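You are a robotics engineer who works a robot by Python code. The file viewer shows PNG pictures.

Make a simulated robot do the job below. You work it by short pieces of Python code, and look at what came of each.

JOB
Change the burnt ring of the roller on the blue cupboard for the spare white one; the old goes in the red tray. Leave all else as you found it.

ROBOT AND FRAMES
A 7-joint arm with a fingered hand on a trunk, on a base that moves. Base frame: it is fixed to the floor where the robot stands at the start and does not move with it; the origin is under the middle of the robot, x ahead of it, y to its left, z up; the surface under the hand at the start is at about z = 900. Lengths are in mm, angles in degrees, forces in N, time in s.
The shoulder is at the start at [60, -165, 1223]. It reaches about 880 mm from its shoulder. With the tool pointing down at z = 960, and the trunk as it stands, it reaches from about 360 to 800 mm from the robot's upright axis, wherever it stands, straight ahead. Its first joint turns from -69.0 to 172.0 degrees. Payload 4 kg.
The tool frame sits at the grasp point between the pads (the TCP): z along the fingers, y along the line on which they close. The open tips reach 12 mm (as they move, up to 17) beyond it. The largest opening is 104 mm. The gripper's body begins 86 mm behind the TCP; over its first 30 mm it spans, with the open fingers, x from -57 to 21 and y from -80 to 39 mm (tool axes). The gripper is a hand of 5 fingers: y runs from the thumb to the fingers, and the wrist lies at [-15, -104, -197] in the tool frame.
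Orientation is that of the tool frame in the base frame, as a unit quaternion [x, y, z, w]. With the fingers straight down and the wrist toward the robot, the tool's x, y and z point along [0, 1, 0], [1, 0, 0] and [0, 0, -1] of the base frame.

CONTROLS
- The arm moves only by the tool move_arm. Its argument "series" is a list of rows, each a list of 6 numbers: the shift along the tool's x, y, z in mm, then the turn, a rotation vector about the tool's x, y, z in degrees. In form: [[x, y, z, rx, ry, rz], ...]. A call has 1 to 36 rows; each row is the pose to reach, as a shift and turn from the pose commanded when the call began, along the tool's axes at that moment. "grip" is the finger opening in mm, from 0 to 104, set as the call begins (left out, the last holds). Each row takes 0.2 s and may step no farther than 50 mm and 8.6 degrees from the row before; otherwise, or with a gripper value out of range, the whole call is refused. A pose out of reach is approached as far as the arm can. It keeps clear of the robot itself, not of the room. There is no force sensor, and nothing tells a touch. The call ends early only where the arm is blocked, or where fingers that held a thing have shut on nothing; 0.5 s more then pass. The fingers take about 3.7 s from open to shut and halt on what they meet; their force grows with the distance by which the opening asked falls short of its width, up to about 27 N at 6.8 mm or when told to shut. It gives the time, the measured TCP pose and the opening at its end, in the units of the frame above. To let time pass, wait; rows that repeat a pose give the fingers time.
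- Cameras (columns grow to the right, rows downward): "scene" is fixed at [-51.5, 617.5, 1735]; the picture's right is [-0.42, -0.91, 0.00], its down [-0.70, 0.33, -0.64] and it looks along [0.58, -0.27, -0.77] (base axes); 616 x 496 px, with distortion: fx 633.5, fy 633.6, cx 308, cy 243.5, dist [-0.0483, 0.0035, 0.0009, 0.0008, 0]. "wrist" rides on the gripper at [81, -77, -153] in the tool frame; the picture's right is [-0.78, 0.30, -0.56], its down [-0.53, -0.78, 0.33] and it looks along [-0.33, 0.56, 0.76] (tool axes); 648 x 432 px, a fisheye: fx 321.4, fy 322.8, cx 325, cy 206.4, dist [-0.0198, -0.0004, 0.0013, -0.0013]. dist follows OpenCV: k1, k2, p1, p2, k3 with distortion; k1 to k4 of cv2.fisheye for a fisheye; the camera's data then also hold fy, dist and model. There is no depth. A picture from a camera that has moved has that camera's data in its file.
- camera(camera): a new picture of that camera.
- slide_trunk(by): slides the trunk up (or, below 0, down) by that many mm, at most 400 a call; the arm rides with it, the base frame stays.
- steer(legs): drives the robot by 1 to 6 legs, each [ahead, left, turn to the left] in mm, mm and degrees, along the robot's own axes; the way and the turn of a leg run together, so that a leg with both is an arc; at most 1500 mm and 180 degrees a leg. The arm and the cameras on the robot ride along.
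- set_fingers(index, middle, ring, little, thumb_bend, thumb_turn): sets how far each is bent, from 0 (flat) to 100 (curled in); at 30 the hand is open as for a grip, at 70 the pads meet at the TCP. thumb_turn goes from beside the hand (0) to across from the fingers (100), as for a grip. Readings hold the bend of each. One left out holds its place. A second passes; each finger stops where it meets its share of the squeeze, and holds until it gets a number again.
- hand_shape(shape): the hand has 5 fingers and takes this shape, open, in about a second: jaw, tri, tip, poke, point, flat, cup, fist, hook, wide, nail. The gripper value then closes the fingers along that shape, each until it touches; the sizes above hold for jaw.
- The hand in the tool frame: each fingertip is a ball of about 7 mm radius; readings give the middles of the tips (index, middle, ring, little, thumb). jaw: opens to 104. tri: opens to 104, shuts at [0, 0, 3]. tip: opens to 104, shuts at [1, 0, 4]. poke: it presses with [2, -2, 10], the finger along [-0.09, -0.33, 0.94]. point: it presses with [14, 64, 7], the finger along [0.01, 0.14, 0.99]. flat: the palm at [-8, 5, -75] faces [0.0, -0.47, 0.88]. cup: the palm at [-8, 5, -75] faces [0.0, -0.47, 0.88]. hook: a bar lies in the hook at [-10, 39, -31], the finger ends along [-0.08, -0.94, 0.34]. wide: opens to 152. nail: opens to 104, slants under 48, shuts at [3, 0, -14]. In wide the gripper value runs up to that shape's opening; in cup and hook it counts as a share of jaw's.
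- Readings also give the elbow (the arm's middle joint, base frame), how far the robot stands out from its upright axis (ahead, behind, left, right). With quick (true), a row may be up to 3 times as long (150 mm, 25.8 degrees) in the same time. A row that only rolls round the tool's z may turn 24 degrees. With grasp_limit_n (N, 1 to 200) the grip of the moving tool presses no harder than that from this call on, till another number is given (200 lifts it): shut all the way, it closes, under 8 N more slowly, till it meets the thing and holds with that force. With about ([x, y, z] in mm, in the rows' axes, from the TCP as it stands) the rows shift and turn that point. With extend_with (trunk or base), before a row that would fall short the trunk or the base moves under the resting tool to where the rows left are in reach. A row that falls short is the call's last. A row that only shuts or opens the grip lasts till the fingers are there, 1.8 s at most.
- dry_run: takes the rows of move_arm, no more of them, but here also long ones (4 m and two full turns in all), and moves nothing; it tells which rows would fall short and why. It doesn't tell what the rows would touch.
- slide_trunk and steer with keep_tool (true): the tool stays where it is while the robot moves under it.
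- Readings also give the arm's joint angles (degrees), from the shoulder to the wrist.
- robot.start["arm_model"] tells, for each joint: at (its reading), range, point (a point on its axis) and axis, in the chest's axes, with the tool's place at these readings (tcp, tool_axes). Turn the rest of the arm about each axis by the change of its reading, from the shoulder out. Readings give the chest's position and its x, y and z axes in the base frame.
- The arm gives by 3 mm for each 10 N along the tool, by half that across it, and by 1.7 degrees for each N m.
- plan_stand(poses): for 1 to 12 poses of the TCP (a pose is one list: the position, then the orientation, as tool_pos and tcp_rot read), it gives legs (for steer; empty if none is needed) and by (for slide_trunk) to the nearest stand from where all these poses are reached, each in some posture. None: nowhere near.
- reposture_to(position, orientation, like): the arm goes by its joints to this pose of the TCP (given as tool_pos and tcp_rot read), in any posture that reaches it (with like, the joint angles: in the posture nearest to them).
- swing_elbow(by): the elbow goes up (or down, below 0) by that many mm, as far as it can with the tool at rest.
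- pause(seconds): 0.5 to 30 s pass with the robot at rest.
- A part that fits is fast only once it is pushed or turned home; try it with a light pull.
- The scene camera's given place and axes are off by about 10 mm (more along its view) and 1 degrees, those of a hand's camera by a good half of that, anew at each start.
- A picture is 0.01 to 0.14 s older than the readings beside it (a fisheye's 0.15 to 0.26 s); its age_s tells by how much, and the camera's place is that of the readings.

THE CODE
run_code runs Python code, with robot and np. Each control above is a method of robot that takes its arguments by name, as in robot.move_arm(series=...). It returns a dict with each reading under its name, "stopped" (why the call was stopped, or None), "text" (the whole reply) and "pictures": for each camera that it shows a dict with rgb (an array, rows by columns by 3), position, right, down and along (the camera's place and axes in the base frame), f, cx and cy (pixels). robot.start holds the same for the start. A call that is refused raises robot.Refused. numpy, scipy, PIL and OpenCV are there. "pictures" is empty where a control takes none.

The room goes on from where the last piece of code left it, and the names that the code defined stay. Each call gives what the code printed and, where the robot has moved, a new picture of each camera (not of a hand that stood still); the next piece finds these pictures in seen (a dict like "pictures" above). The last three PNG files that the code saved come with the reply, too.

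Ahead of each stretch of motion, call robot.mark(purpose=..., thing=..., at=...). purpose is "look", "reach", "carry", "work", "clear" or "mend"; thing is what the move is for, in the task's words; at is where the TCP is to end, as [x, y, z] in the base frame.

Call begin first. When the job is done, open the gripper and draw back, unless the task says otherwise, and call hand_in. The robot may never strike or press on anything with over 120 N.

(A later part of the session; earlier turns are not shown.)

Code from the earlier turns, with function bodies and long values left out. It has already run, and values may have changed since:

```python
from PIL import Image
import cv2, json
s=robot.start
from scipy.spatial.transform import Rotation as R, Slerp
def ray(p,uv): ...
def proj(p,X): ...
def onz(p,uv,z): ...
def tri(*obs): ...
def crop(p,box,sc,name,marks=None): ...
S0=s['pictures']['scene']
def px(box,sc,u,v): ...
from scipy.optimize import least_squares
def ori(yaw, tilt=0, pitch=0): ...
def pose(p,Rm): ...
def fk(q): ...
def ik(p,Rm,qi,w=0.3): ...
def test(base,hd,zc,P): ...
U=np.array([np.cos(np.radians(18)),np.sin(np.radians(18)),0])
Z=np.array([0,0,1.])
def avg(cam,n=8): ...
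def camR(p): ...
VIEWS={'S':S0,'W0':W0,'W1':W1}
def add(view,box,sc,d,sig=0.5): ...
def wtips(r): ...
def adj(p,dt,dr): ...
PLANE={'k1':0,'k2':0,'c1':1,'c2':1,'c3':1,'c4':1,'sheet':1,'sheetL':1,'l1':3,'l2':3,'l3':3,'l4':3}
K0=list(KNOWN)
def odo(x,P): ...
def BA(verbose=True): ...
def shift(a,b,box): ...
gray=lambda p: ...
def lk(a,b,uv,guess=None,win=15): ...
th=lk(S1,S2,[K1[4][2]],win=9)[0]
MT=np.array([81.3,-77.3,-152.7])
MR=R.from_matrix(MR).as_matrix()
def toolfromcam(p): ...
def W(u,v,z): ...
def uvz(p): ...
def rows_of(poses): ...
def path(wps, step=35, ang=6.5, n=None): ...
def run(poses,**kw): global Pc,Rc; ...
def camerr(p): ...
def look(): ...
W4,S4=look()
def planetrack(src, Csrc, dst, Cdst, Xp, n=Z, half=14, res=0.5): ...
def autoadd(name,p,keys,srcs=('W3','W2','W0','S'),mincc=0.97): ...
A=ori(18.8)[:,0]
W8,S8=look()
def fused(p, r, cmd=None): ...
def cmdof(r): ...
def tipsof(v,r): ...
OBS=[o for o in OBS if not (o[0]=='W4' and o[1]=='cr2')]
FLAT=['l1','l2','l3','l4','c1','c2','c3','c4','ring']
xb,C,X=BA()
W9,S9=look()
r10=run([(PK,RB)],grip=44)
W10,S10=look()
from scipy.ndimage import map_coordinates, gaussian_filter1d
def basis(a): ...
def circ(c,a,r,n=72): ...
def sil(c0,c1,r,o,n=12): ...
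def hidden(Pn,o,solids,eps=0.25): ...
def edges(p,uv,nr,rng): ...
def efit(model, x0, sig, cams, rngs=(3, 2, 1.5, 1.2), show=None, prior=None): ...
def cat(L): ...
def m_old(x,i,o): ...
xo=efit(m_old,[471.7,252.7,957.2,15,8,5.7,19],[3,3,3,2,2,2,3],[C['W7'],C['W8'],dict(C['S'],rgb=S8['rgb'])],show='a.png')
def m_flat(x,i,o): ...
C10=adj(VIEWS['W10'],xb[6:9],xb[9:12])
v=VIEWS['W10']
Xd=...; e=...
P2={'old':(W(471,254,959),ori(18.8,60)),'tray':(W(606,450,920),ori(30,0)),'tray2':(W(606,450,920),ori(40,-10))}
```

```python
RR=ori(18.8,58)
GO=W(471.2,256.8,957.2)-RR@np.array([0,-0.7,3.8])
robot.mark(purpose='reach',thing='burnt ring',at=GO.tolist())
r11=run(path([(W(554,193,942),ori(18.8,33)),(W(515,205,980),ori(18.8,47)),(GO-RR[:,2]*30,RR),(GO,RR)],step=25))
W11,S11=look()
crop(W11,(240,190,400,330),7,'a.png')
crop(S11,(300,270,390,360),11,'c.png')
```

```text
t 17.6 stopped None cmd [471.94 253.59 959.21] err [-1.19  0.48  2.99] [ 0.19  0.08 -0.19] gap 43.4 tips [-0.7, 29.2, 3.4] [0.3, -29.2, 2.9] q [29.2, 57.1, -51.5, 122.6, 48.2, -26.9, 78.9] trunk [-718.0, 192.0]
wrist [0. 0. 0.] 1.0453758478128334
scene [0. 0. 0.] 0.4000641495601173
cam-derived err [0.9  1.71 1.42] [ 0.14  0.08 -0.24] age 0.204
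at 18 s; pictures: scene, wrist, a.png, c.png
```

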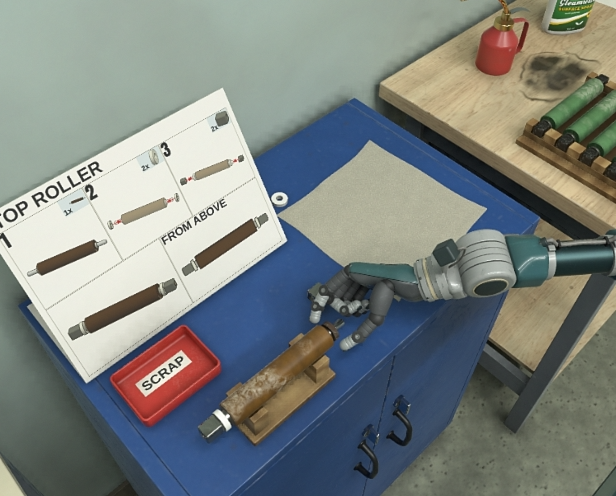

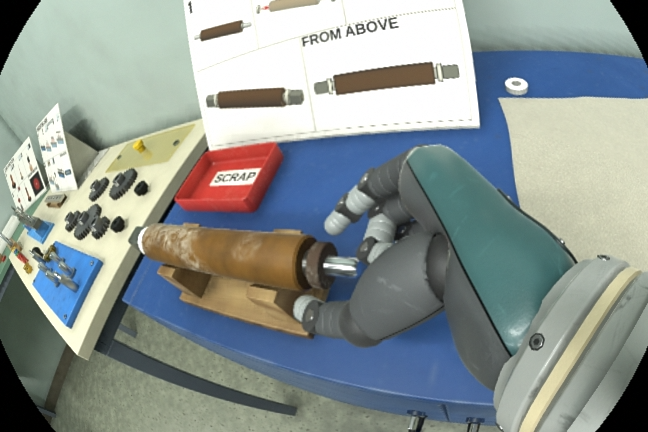

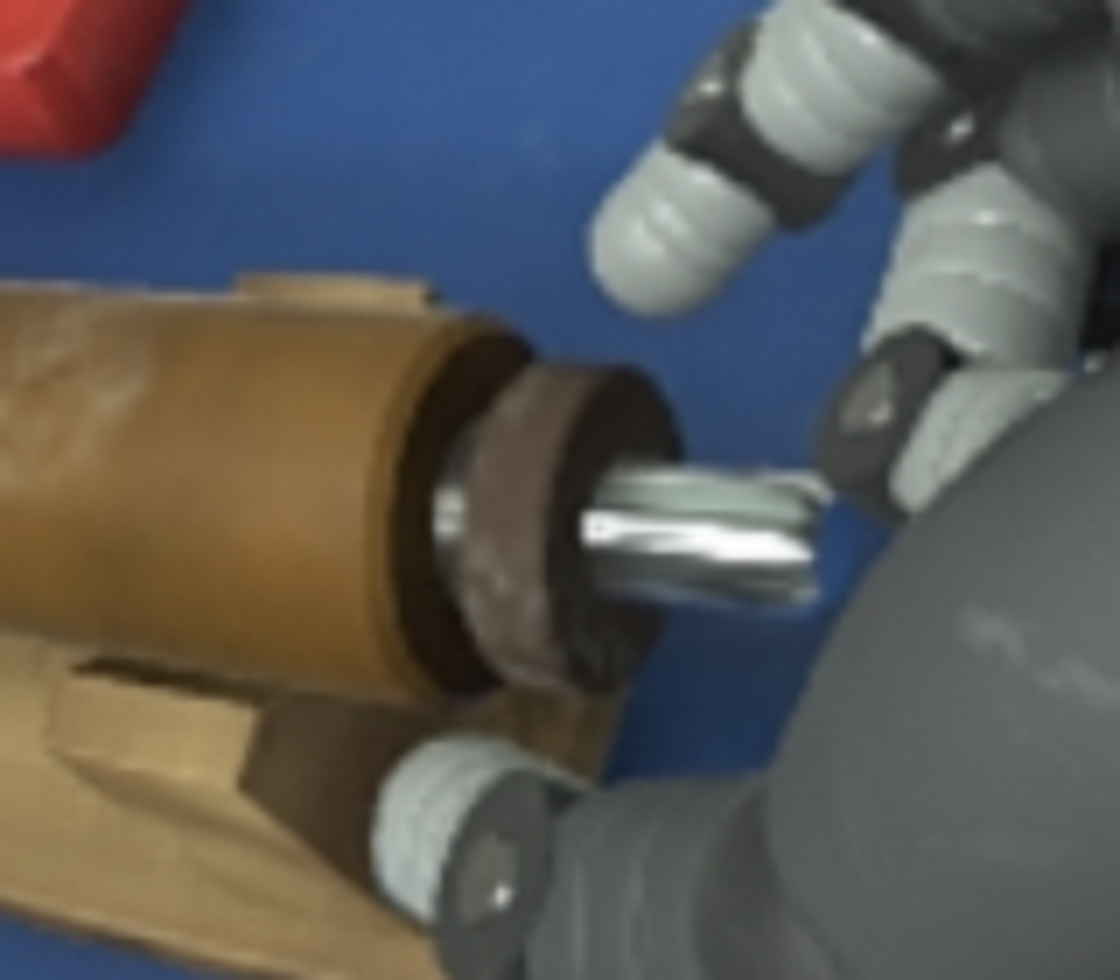

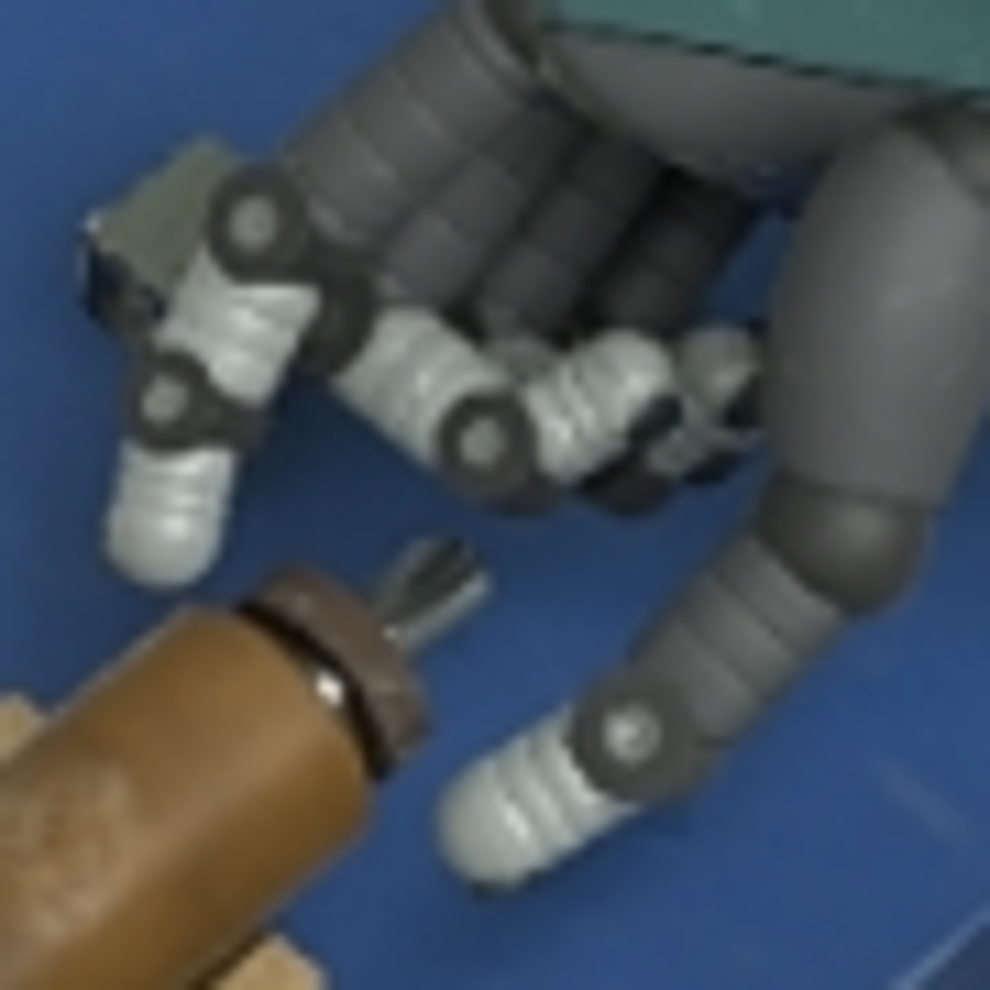

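```python
from scipy.sparse import lil_matrix
def fproj(p,X):
    X=np.asarray(X,float).reshape(-1,3)-p['position'];x=X@p['right'];y=X@p['down'];z=X@p['along'];d=p['dist']
    if p['model']=='fisheye':
        r=np.hypot(x,y)+1e-12;t=np.arctan2(r,z);t2=t*t;k=t*(1+t2*(d[0]+t2*(d[1]+t2*(d[2]+t2*d[3]))))/r;a=x*k;b=y*k
    else:
        x=x/z;y=y/z;r2=x*x+y*y;k=1+r2*(d[0]+r2*(d[1]+r2*d[4]));a=x*k+2*d[2]*x*y+d[3]*(r2+2*x*x);b=y*k+d[2]*(r2+2*y*y)+2*d[3]*x*y
    return np.stack([p['f']*a+p['cx'],p['fy']*b+p['cy']],1)
print(abs(fproj(W11,X['l1'])-proj(W11,X['l1'])).max(),abs(fproj(S0,X['l1'])-proj(S0,X['l1'])).max());proj=fproj
def BA(verbose=True,show=()):
    names=sorted({o[1] for o in OBS});names=[n for n in names if sum(o[1]==n for o in OBS)>1]
    X0=np.array([X[n] if n in X else tri(*[(VIEWS[o[0]],o[2]) for o in OBS if o[1]==n])[0] for n in names])
    wv=[v for v in VIEWS if v!='S'];nv=len(wv);N=16
    def cams(x):
        C={'S':adj(VIEWS['S'],x[0:3],x[3:6])}
        for i,v in enumerate(wv):
            e=x[N+6*i:N+6+6*i];p=dict(VIEWS[v]);tp=p['tp']+e[:3];tR=R.from_rotvec(np.radians(e[3:])).as_matrix()@p['tR']
            if v=='W0': tp=odo(x[13:16],tp);tR=R.from_euler('z',x[15],degrees=True).as_matrix()@tR
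            p['tp']=tp;p['tR']=tR;p['position']=tp+tR@(MT+MR@x[6:9]);p['right'],p['down'],p['along']=(tR@MR@R.from_rotvec(np.radians(x[9:12])).as_matrix()).T;C[v]=p
        return C
    idx={v:[i for i,o in enumerate(OBS) if o[0]==v and o[1] in names] for v in VIEWS}
    pre={v:([names.index(OBS[i][1]) for i in ii],np.array([OBS[i][2] for i in ii]),np.array([OBS[i][3] for i in ii])[:,None]) for v,ii in idx.items() if ii}
    def f(x,rep=False):
        C=cams(x);X=x[N+6*nv:].reshape(-1,3);res=[x[0:3]/[10,10,20],x[3:6]/0.8,x[6:9]/[4,4,8],x[9:12]/0.6,x[13:16]/[3,3,.2]]
        res.append((x[N:N+6*nv].reshape(-1,6)/[.7,.7,.7,.15,.15,.15]).ravel())
        for v,(jj,uv,sg) in pre.items():
            e=proj(C[v],X[jj])-uv
            if rep and abs(e).max()>.7: print(v,{names[j]:tuple(np.round(a,1).tolist()) for j,a in zip(jj,e) if abs(a).max()>0.7})
            res.append((e/sg).ravel())
        for cam,v,t,uv,sg in TIPS:
            e=proj(C[cam],C[v]['tp']+C[v]['tR']@t)[0]-uv;res.append(e/sg)
            if rep: print(cam,v,e.round(1),end='; ')
        res.append([(X[names.index(k),2]-x[12]-h)/0.7 for k,h in PLANE.items() if k in names])
        return np.concatenate(res)
    x0=np.r_[xb[:16],np.zeros(6*nv),X0.ravel()]
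    o=least_squares(f,x0,method='lm');o=least_squares(f,o.x,loss='soft_l1',f_scale=2,max_nfev=8);x=o.x
    sd=np.sqrt(np.diag(np.linalg.inv(o.jac.T@o.jac)))
    Xn=dict(zip(names,x[N+6*nv:].reshape(-1,3)))
    if verbose:
        f(x,True);print('\nscene',x[:6],'wrist',x[6:12],'sd',sd[6:12],'top',x[12],sd[12],'odo',x[13:16])
        for v,e in zip(wv,x[N:N+6*nv].reshape(-1,6)): print(v,uvz(e[:3]),uvz(e[3:]))
        for k in show: print(k,uvz(Xn[k]))
    return x,cams(x),Xn
PLANE={'k1':0,'k2':0,'c1':1,'c2':1,'c3':1,'c4':1,'l1':2.6,'l2':2.6,'l3':2.6,'l4':2.6}
def tipm(g): return np.array([0,g/2+7,4.1]),np.array([0.3,-g/2-8,2.7])
TIPS=[]
def addtips(v,g,wi,wt,si,st):
    a,b=tipm(g)
    for cam,t,uv in ((v,a,wi),(v,b,wt),('S',a,si),('S',b,st)):
        if uv is not None: TIPS.append((cam,v,t,np.array(uv),0.9 if cam!='S' else 0.6))
addtips('W3',45.8,px((200,200),7,946,165),px((200,200),7,750,774),px((310,250),11,282,370),px((310,250),11,638,668))
addtips('W4',34.1,px((220,190),7,791,287),px((220,190),7,633,776),px((300,270),11,298,473),px((300,270),11,577,722))
addtips('W10',43.0,px((240,190),7,661,250),px((240,190),7,468,826),px((290,240),11,158,467),px((290,240),11,450,718))
addtips('W11',43.8,px((240,190),7,658,246),px((240,190),7,463,829),px((300,270),11,163,533),px((300,270),11,499,825))
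TIPS+=[('S','W0',np.array(s['fingertips'][1]),np.array(K0[2][2]),1.2),('S','W0',np.array(s['fingertips'][4]),np.array(K0[1][2]),1.5),('S','W2',np.array(s['fingertips'][4]),th,1.5)]
autoadd('W11',fused(W11,r11,cmdof(r11)),FLAT,srcs=('W7','W4','W3','W2','W0'))
add('W11',(240,190),7,{'crb':(244,272),'crb2':(429,283)},0.6)
o8=[o for o in OBS if o[0]=='W8' and o[1] in ('crb','crb2','cr2')];OBS+=[('W10',o[1],u,o[3]) for o,u in zip(o8,lk(W8,W10,[o[2] for o in o8]))]
xb,C,X=BA(show=['ring','bR1','bR2','bR3','bL1','bL2'])
xo=efit(m_old,xo,[3,3,3,2,2,2,3],[C['W7'],C['W8'],C['W11'],dict(C['S'],rgb=S11['rgb'])],show='a.png')
for t in tipm(29): print(uvz(C['W11']['tp']+C['W11']['tR']@t))
```

```text
2.842170943040401e-14 0.0
l1 W4 [-0.4  2.4] 0.987; l3 W7 [-3.1  3.4] 0.975; l4 W7 [-0.5  2.4] 0.976; c1 W7 [-1.6  3.2] 0.99; ring W7 [-2.3  3. ] 0.985; 
W0 {'c2': (0.4, -0.7)}
W2 {'l1': (0.3, -0.7)}
W3 {'cr2': (-0.7, 0.3), 'l1': (0.9, -0.1), 'c2': (-0.8, -0.3)}
W4 {'c1': (1.1, 0.8)}
W10 {'l1': (-1.0, 0.4), 'c2': (0.5, 0.8)}
W11 {'l3': (2.0, -0.7)}
W3 W3 [-0.2  0.1]; W3 W3 [-0.5 -0.7]; S W3 [0.3 0.3]; S W3 [-0.1 -0.6]; W4 W4 [-0.5  0.1]; W4 W4 [-0.6 -0.2]; S W4 [0.5 1.1]; S W4 [ 0.1 -0.2]; W10 W10 [-0.  -0.3]; W10 W10 [ 0.6 -0.3]; S W10 [0.8 1.3]; S W10 [0.4 0.3]; W11 W11 [ 0.6 -0.2]; W11 W11 [ 1.1 -0.1]; S W11 [0.3 0. ]; S W11 [-0.1 -0.4]; S W0 [-0.1  0.7]; S W0 [-1.6 -0. ]; S W2 [-1.9  0.2]; 
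scene [ 2.37 -3.47 23.09 -0.48 -0.39 -0.67] wrist [-1.61 -1.17 -3.23 -0.66  0.77  0.2 ] sd [0.49 0.66 0.91 0.17 0.15 0.16] top 898.7359280466801 1.0803447757677807 odo [-0.8   0.39 -0.03]
W0 [-0.03  0.03  0.17] [-0.02 -0.06 -0.02]
W2 [-0.81 -0.24  0.48] [ 0.09 -0.07 -0.01]
W3 [ 1.98 -0.5  -0.24] [-0.01 -0.1   0.03]
W4 [ 0.42 -0.77  0.14] [-0.05  0.03 -0.02]
W7 [ 0.41 -0.15 -0.42] [-0.04  0.01 -0.08]
W8 [-1.    1.35 -0.26] [0.05 0.2  0.08]
W10 [-1.53  0.88 -0.72] [0.11 0.59 0.15]
W11 [ 0.49 -0.44  0.92] [-0.14 -0.4  -0.32]
ring [749.09 114.01 906.8 ]
bR1 [481.79 227.7  968.17]
bR2 [463.16 228.08 968.52]
bR3 [463.16 250.43 967.95]
bL1 [478.25 476.57 968.  ]
bL2 [460.08 476.21 966.9 ]
fit [471.45 252.6  958.76  14.07   7.67   5.13  19.75] sd [0.03 0.04 0.07 0.03 0.05 0.04 0.06] n [155, 157, 159, 118] med 0.31
[493.59 257.7  959.55]
[449.6  256.1  960.16]
at 18 s; pictures: a.png
```

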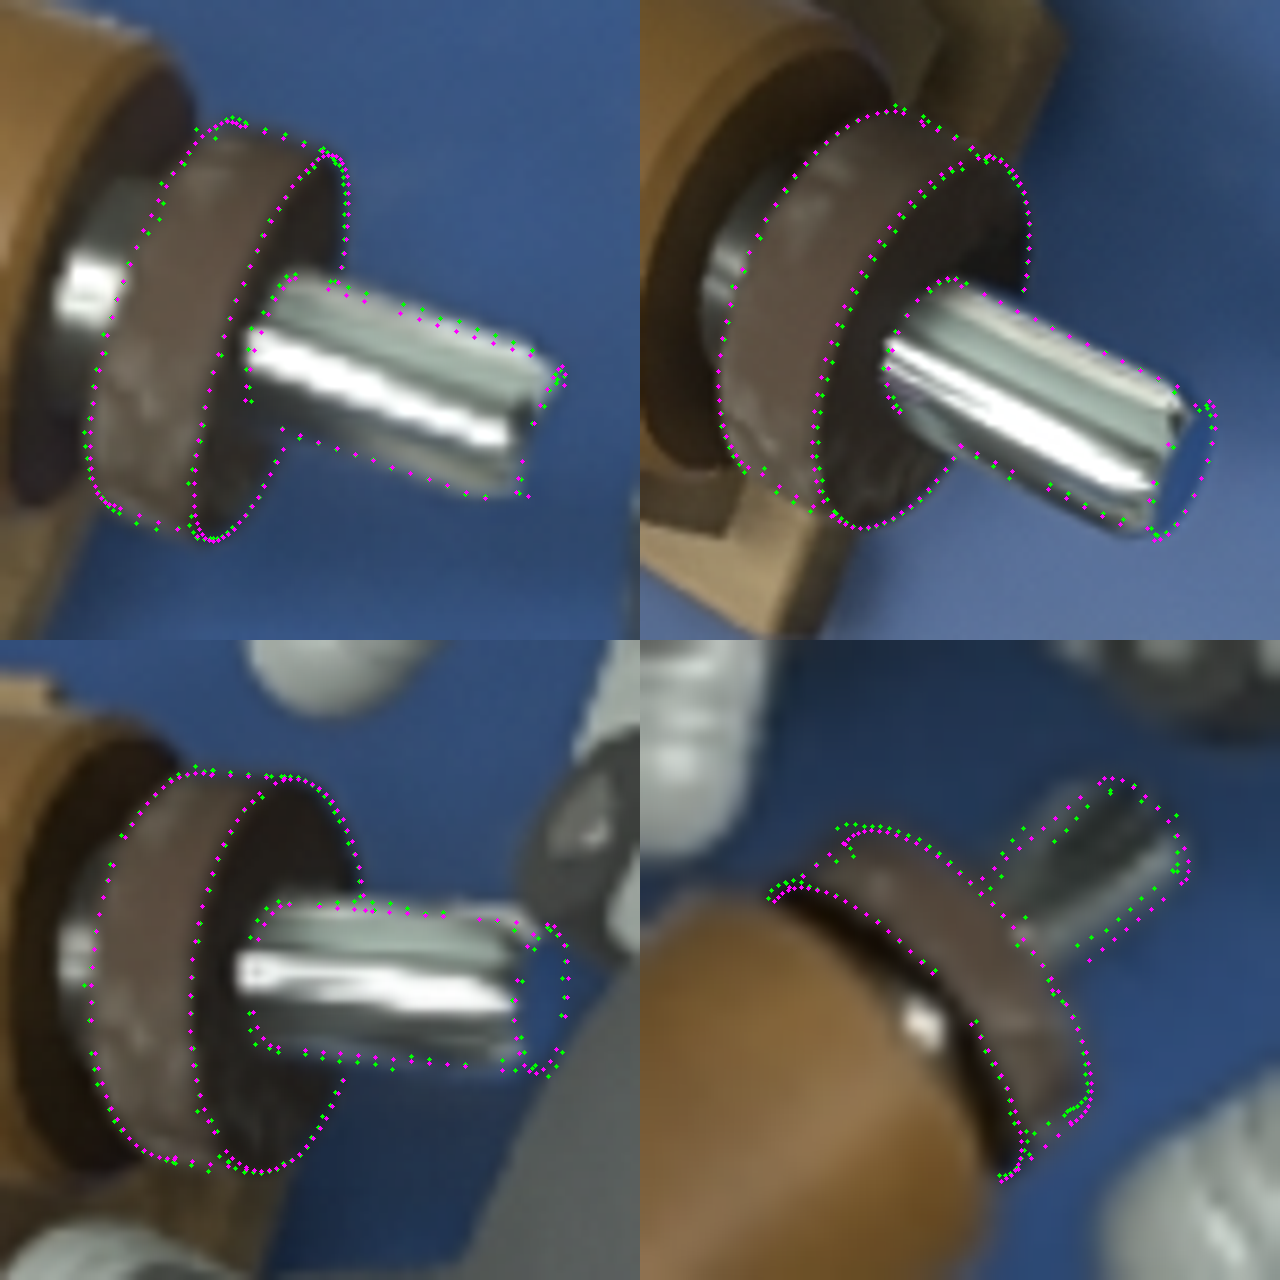

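```python
GO=GO-Z*1.0
r12=run([(GO,RR)]*4,grip=0,grasp_limit_n=9)
W12,S12=look()
crop(W12,(240,190,400,330),7,'b.png')
if 22<r12['finger_gap']<31:
    robot.mark(purpose='work',thing='burnt ring: pull it off the axle',at=(GO-A*42).tolist())
    r13=run([(GO-A*d,RR) for d in (1.5,4.5,9,14,20,26,32,37,41,42)])
    W13,S13=look()
    crop(W13,(210,190,370,330),7,'a.png')
    crop(S13,(310,270,400,360),11,'c.png')
    print(shift(S4,S13,(195,405,235,445)))
```

```text
t 19.9 stopped None cmd [471.94 253.59 958.21] err [0.44 1.31 1.99] [ 0.22 -0.01 -0.06] gap 24.8 tips [-0.1, 17.4, 4.7] [0.7, -20.0, 2.8] q [29.0, 57.1, -51.6, 122.4, 48.1, -26.7, 78.8] trunk [-718.0, 192.0]
wrist [0. 0. 0.] 3.1333513136335926
scene [0. 0. 0.] 0.40100184593632177
cam-derived err [0.02 0.39 0.82] [ 0.18  0.11 -0.05] age 0.195
t 22.2 stopped None cmd [472.53 211.59 958.21] err [-0.96  0.36  1.79] [ 0.2   0.13 -0.07] gap 24.4 tips [-0.1, 17.4, 4.7] [0.7, -20.0, 2.8] q [31.6, 65.3, -55.2, 121.2, 60.2, -19.1, 70.4] trunk [-718.0, 192.0]
wrist [0. 0. 0.] 0.49035077065233956
scene [0. 0. 0.] 0.4006025476539589
cam-derived err [-0.92  0.38 -0.08] [ 0.3   0.14 -0.09] age 0.186
(array([-0.01,  0.02], dtype=float32), 0.999)
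at 22 s; pictures: scene, wrist, b.png, a.png, c.png
```

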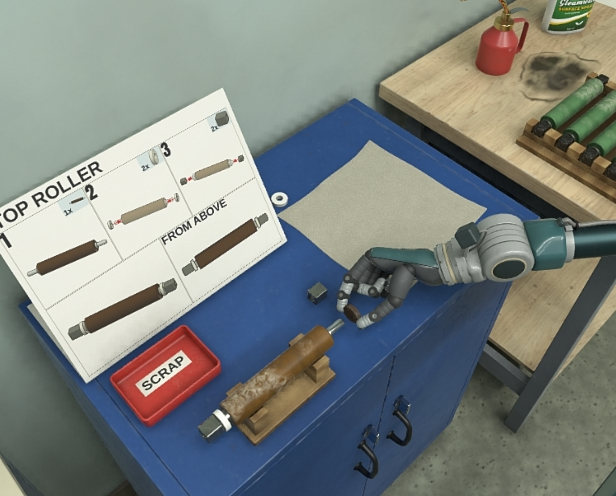

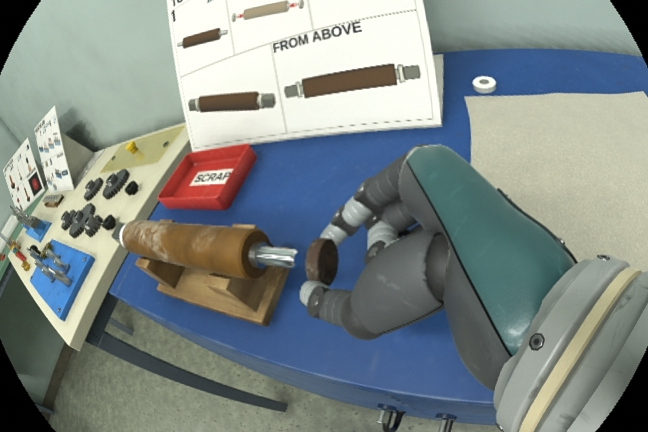

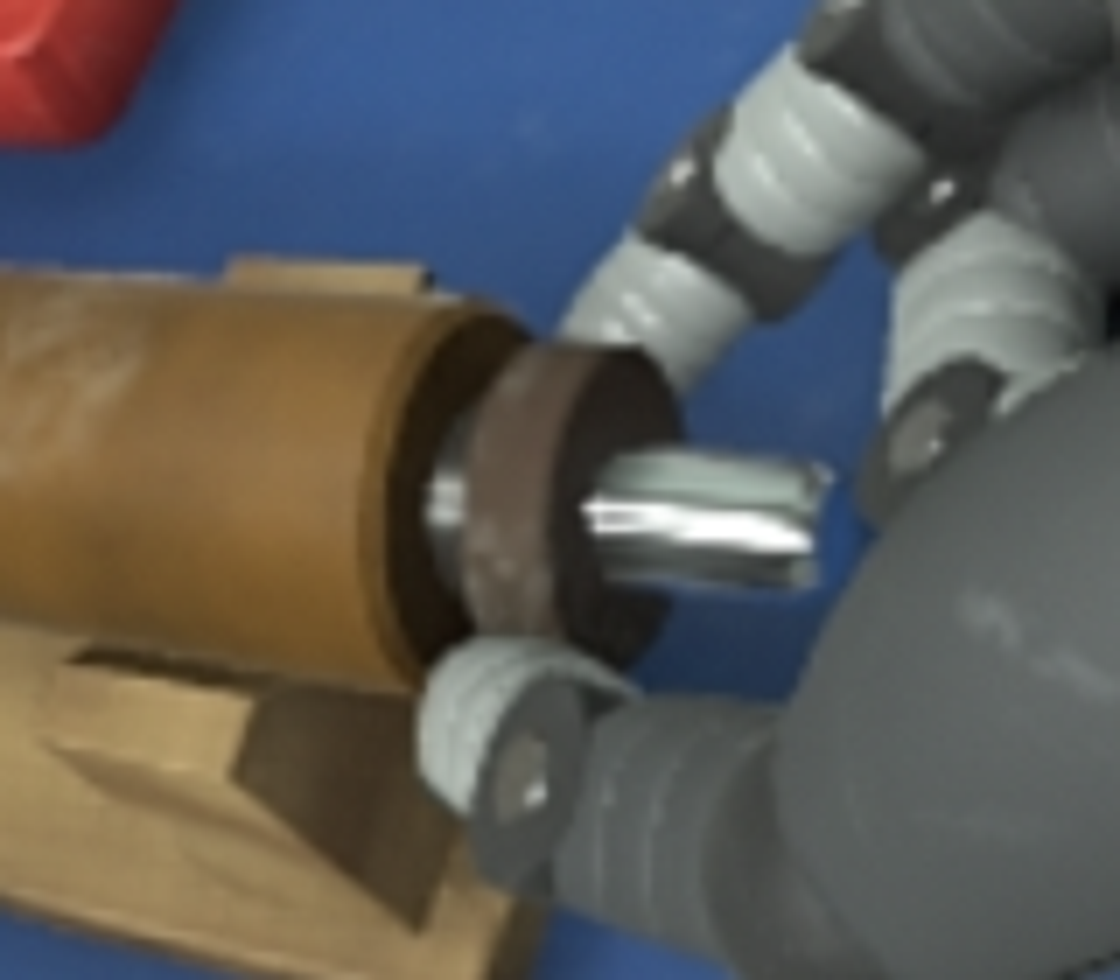

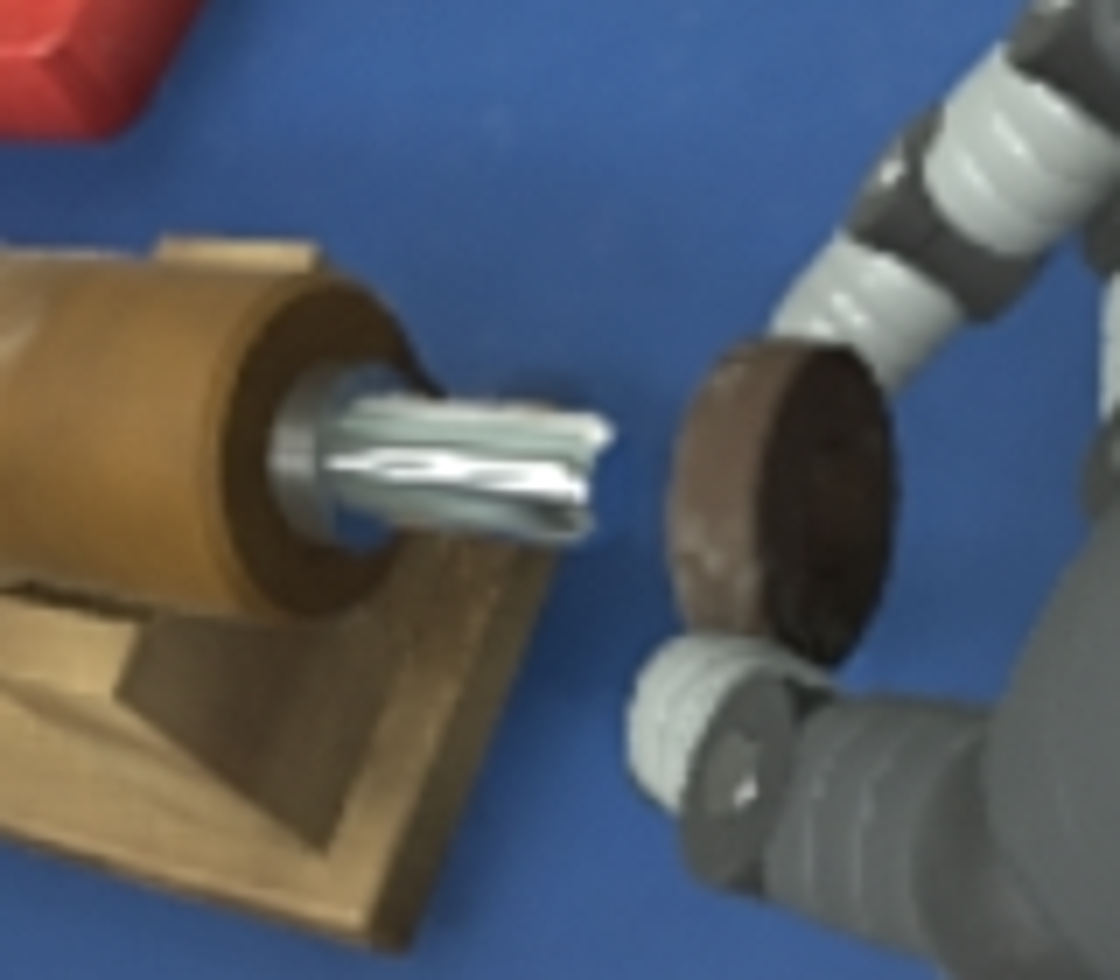

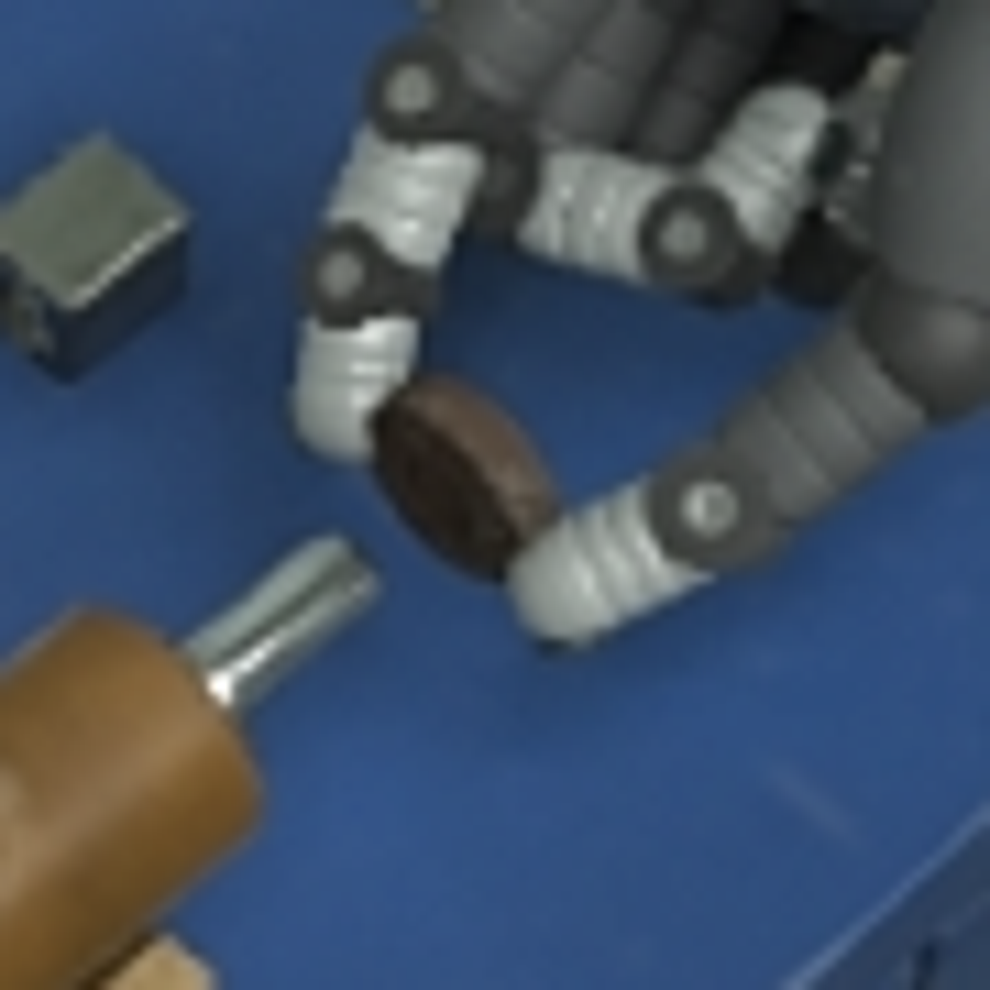

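```python
for a,b,c in zip([(285,480),(790,108),(1045,365),(530,775)],[(500,125),(882,388),(680,680),(270,375)],[(678,132),(1120,222),(895,540),(447,388)]):
    Xd,e=tri((C['S'],px((70,310),7,*a)),(C['W2'],px((0,60),5,*b)),(C['W3'],px((30,80),6,*c)));print(uvz(Xd),e)
RT=ori(66,-18);PT_=W(606,455,914)
test([-81.5,264],17.6,1222.3,{'tray':(PT_,RT)})
pp=path([(W(510,212,992),ori(22,48)),(W(585,350,1000),ori(48,8)),(W(605,452,960),ori(64,-16)),(PT_,RT)],step=36,ang=6.8)
print(len(pp),robot.dry_run(series=rows_of(pp))['text'])
```

```text
[638.06 518.53 920.66] [0.6, 0.8, 0.3]
[638.54 393.46 923.29] [0.9, 1.6, 0.9]
[552.39 391.3  924.2 ] [2.0, 1.6, 0.5]
[552.11 516.67 922.45] [0.5, 0.3, 0.3]
   tray [ 70.   3. -83.  76.  38. -64.  24.] 0.0 margin 26.0 elbow [ 327.  224. 1108.]
17 every row is in reach
fingertips at the last pose, as now bent (base frame): [[443.0, 636.0, 912.0], [425.0, 623.0, 974.0], [436.0, 614.0, 986.0], [445.0, 609.0, 995.0], [428.0, 602.0, 913.0]]
at 22 s; pictures: scene, wrist
```

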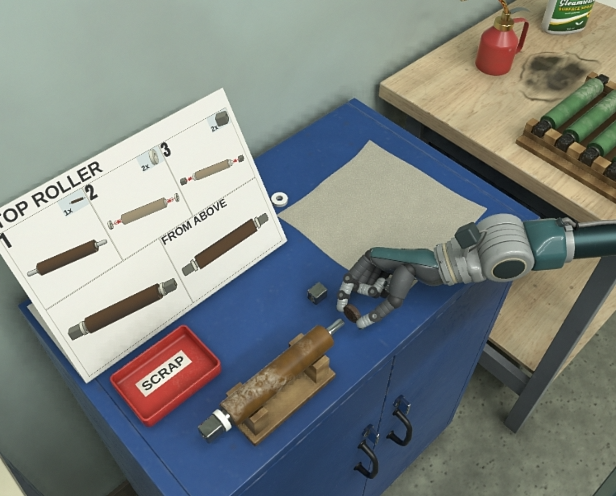

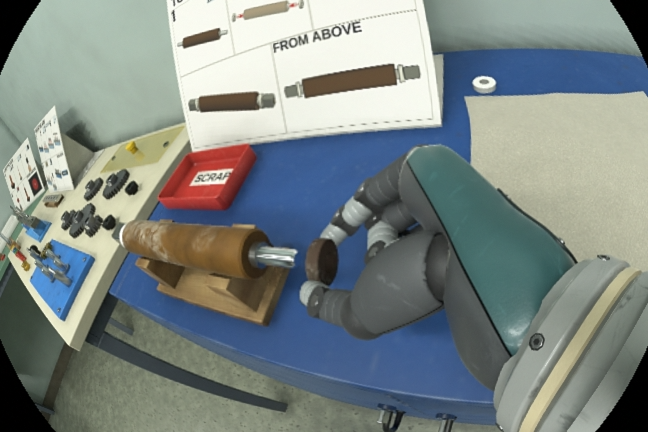

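```python
RT=ori(73,-18);PT_=W(601,460,913.5)
robot.mark(purpose='carry',thing='burnt ring to the red tray',at=PT_.tolist())
r14=run(path([(W(510,212,992),ori(22,48)),(W(582,350,1000),ori(50,8)),(W(600,457,960),ori(71,-16)),(PT_,RT)],step=34,ang=6.8))
W14,S14=look()
crop(W14,(200,150,440,380),4.5,'a.png')
```

```text
t 26.0 stopped None cmd [601.  460.  913.5] err [-0.52  1.11  2.3 ] [-0.29 -0.22 -0.07] gap 24.4 tips [-0.1, 17.4, 4.7] [0.7, -20.0, 2.8] q [73.9, 4.2, -87.9, 77.9, 43.9, -58.0, 21.5] trunk [-718.0, 192.0]
wrist [0. 0. 0.] 1.6194886212086572
scene [0. 0. 0.] 0.40005323977098173
cam-derived err [-0.95  1.82  0.58] [-0.27 -0.03 -0.07] age 0.205
at 26 s; pictures: scene, wrist, a.png
```

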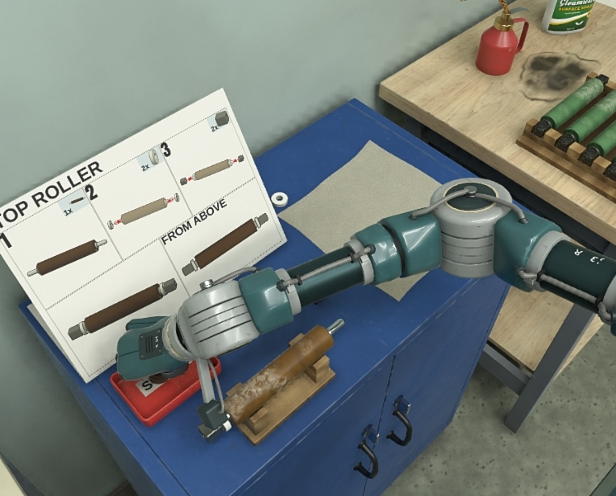

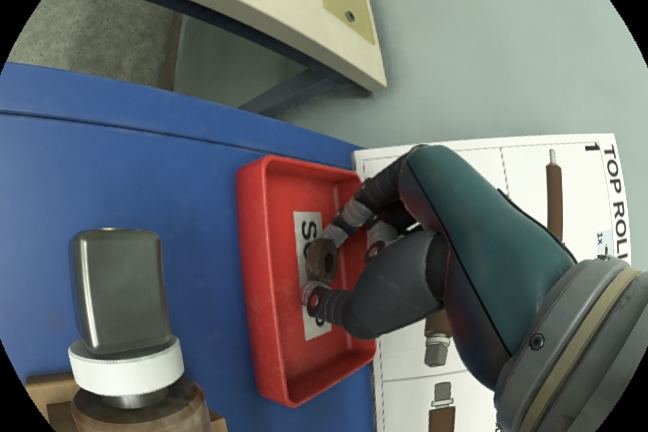

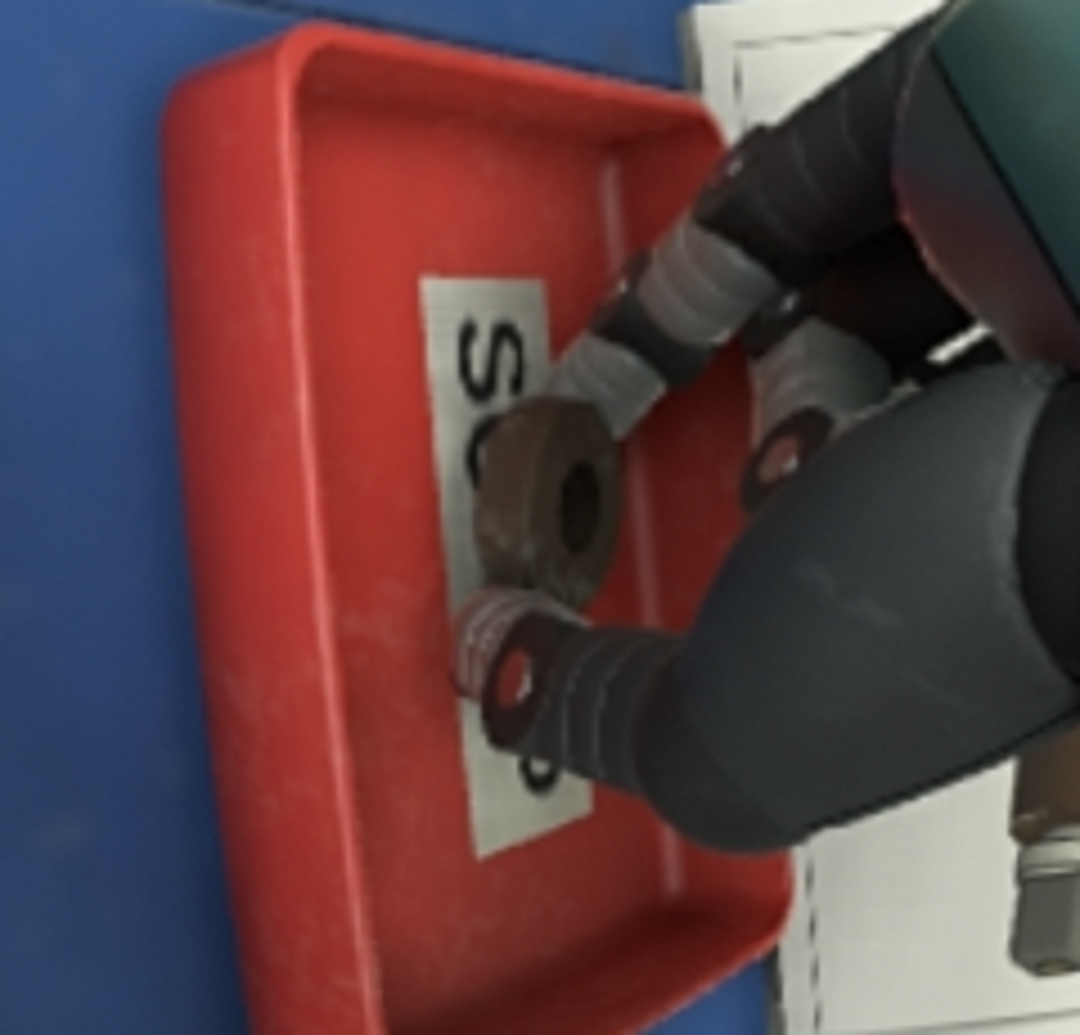

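```python
v=C['W11']
for n,a,b in (('DIP',(712,85),(162,398)),):
    Xd,e=tri((v,px((240,190),7,*a)),(C['S'],px((300,270),11,*b)));print(n,v['tR'].T@(Xd-v['tp']),e)
for n,b,xx in (('PIP',(256,220),11),('thIP',(630,735),11)):
    o,d=ray(C['S'],px((300,270),11,*b));o=v['tR'].T@(o-v['tp']);d=v['tR'].T@d;print(n,o+d*(xx-o[0])/d[0])
print('sheet back',uvz(onz(C['S'],px((0,80),4,108,908),899)),[uvz(X[k]) for k in ('sheet','sheetT','sheetL','c1')])
def handsph(g):
    h=g/2
    return np.array([(0,h+7,4,7),(0,h+15,-12,9),(2,h+20,-37,10),(5,h/2+23,-56,11),(8,24,-78,14),(-11,32,-38,10),(-28,30,-42,10),(-45,22,-50,10),(-11,24,-80,14),(-28,22,-82,14),(-45,16,-86,14),(-17,0,-100,38),(-17,-30,-125,40),(-15,-60,-155,47),(-15,-104,-197,58),(0,-h-8,3,8),(2,-h-22,-16,11),(0,-h-26,-50,15),(0,-35,-90,22),(86,-85,-163,26),(50,-85,-170,15)],float)
gs=np.linspace(0,1,110)
sheetpts=np.array([W(u0+(806-u0)*t,vv,899+239*t) for u0 in (668,860) for t in gs for vv in np.r_[163:200:3,200:550:10]])
rollpts=np.array([W(471-(vv-253)*.014+r_*np.cos(t),vv,958+r_*np.sin(t)) for vv in np.arange(233,480,4) for r_ in [19 if vv>266 else 6] for t in np.linspace(0,6.28,24)])
from scipy.spatial import cKDTree
TS,TR=cKDTree(sheetpts),cKDTree(rollpts)
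def clear(poses,g):
    H=handsph(g)
    for p,Rm in poses:
        c=p+H[:,:3]@Rm.T;a=TS.query(c)[0]-H[:,3];b=TR.query(c)[0]-H[:,3];t=c[:,2]-H[:,3]-899
        print(uvz(p).round(0),'sheet',a.min().round(0),a.argmin(),'roller',b.min().round(0),b.argmin(),'top',t.min().round(1),t.argmin())
for yw in (95,105,112,118): print(yw,end=' ');clear([(W(749,113,909),ori(yw,-32)),(W(749,113,945),ori(yw,-32))],42)
RP=ori(108,-32);HP=W(749,112,909.5)+W(-12,-4,34)
pp=path([(W(598,458,965),ori(75,-18)),(W(600,300,1000),ori(88,-24)),(W(655,120,985),ori(102,-30)),(HP,RP)],step=36)
clear(pp,42)
print(robot.dry_run(series=rows_of(pp+[(W(749,112,909),RP)]))['text'])
```

```text
DIP [ 7.33 37.68 -9.21] [0.4, 0.4]
PIP [ 11.    41.84 -34.9 ]
thIP [ 11.   -39.76 -17.56]
sheet back [844.8  550.03 899.  ] [array([669.94, 164.06, 902.84]), array([ 806.54,  164.93, 1138.78]), array([663.6 , 547.07, 904.19]), array([727.01, 139.26, 899.97])]
95 [749. 113. 909.] sheet 2.0 4 roller 172.0 19 top -0.5 15
[749. 113. 945.] sheet -1.0 3 roller 182.0 19 top 35.5 15
105 [749. 113. 909.] sheet 10.0 3 roller 202.0 19 top -0.5 15
[749. 113. 945.] sheet 4.0 3 roller 211.0 19 top 35.5 15
112 [749. 113. 909.] sheet 11.0 3 roller 224.0 19 top -0.5 15
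[749. 113. 945.] sheet 5.0 2 roller 232.0 19 top 35.5 15
118 [749. 113. 909.] sheet 14.0 3 roller 230.0 4 top -0.5 15
[749. 113. 945.] sheet 5.0 2 roller 235.0 4 top 35.5 15
[600. 460. 932.] sheet 52.0 0 roller 61.0 17 top 22.6 15
[598. 458. 964.] sheet 70.0 0 roller 72.0 17 top 54.5 15
[598. 445. 977.] sheet 77.0 0 roller 77.0 16 top 67.3 15
[598. 413. 987.] sheet 83.0 0 roller 82.0 16 top 77.6 15
[599. 370. 995.] sheet 88.0 0 roller 86.0 16 top 85.0 15
[599. 327. 999.] sheet 90.0 0 roller 89.0 16 top 89.3 15
[ 600.  290. 1000.] sheet 91.0 0 roller 92.0 16 top 90.2 15
[605. 251. 999.] sheet 88.0 0 roller 110.0 16 top 89.4 15
[613. 210. 997.] sheet 81.0 0 roller 119.0 4 top 87.5 15
[624. 171. 994.] sheet 71.0 0 roller 136.0 4 top 84.6 15
[637. 140. 990.] sheet 58.0 0 roller 151.0 4 top 80.8 15
[652. 122. 986.] sheet 46.0 0 roller 166.0 4 top 76.3 15
[673. 114. 977.] sheet 29.0 0 roller 180.0 4 top 67.5 15
[706. 110. 960.] sheet 10.0 1 roller 202.0 4 top 50.7 15
[730. 108. 947.] sheet 4.0 2 roller 216.0 19 top 37.9 15
[737. 108. 944.] sheet 5.0 2 roller 219.0 19 top 34.0 15
every row is in reach
fingertips at the last pose, as now bent (base frame): [[674.0, 357.0, 908.0], [655.0, 329.0, 965.0], [666.0, 330.0, 980.0], [673.0, 331.0, 991.0], [685.0, 320.0, 909.0]]
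at 26 s; pictures: scene, wrist
```

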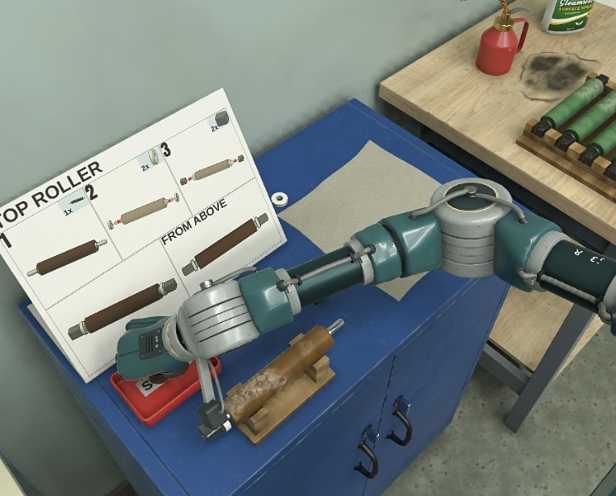

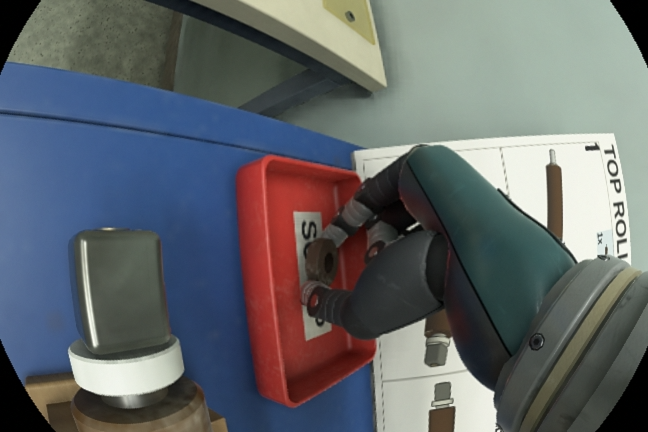

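```python
robot.mark(purpose='clear',thing='burnt ring in the red tray',at=W(598,458,965).tolist())
r15=run([(PT_,RT)],grip=38)
W15,S15=look()
HP=W(742,98,932)
pp=path([(W(598,458,965),ori(75,-18)),(W(602,290,995),ori(88,-24)),(W(660,105,975),ori(103,-30)),(HP,RP)],step=36)
robot.mark(purpose='reach',thing='spare white ring',at=W(749,113,909).tolist())
r16=run(pp)
W16,S16=look()
crop(W16,(200,120,440,360),4.5,'a.png')
crop(W15,(200,150,440,380),3,'b.png')
```

```text
t 27.5 stopped None cmd [601.  460.  913.5] err [-0.27  1.55  2.1 ] [-0.29 -0.22 -0.07] gap 40.6 tips [-0.4, 25.4, 4.1] [0.3, -26.8, 1.0] q [73.9, 4.1, -87.9, 77.8, 43.9, -57.9, 21.5] trunk [-718.0, 192.0]
wrist [0. 0. 0.] 9.236070030292638
scene [0. 0. 0.] 0.39994523285853933
cam-derived err [-0.66  2.25  0.31] [-0.25 -0.01 -0.09] age 0.199
t 31.4 stopped None cmd [742.  98. 932.] err [-0.17  2.38  1.  ] [-0.12  0.03 -0.03] gap 37.7 tips [-0.4, 25.4, 4.1] [0.2, -26.5, 2.7] q [71.8, 35.3, -72.8, 53.6, 110.0, -52.0, -98.6] trunk [-718.0, 192.0]
wrist [0. 0. 0.] 8.076772905235483
scene [0. 0. 0.] 0.4008818382558302
cam-derived err [-0.46  2.18 -0.16] [-0.11  0.18 -0.02] age 0.217
at 31 s; pictures: scene, wrist, a.png, b.png
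```

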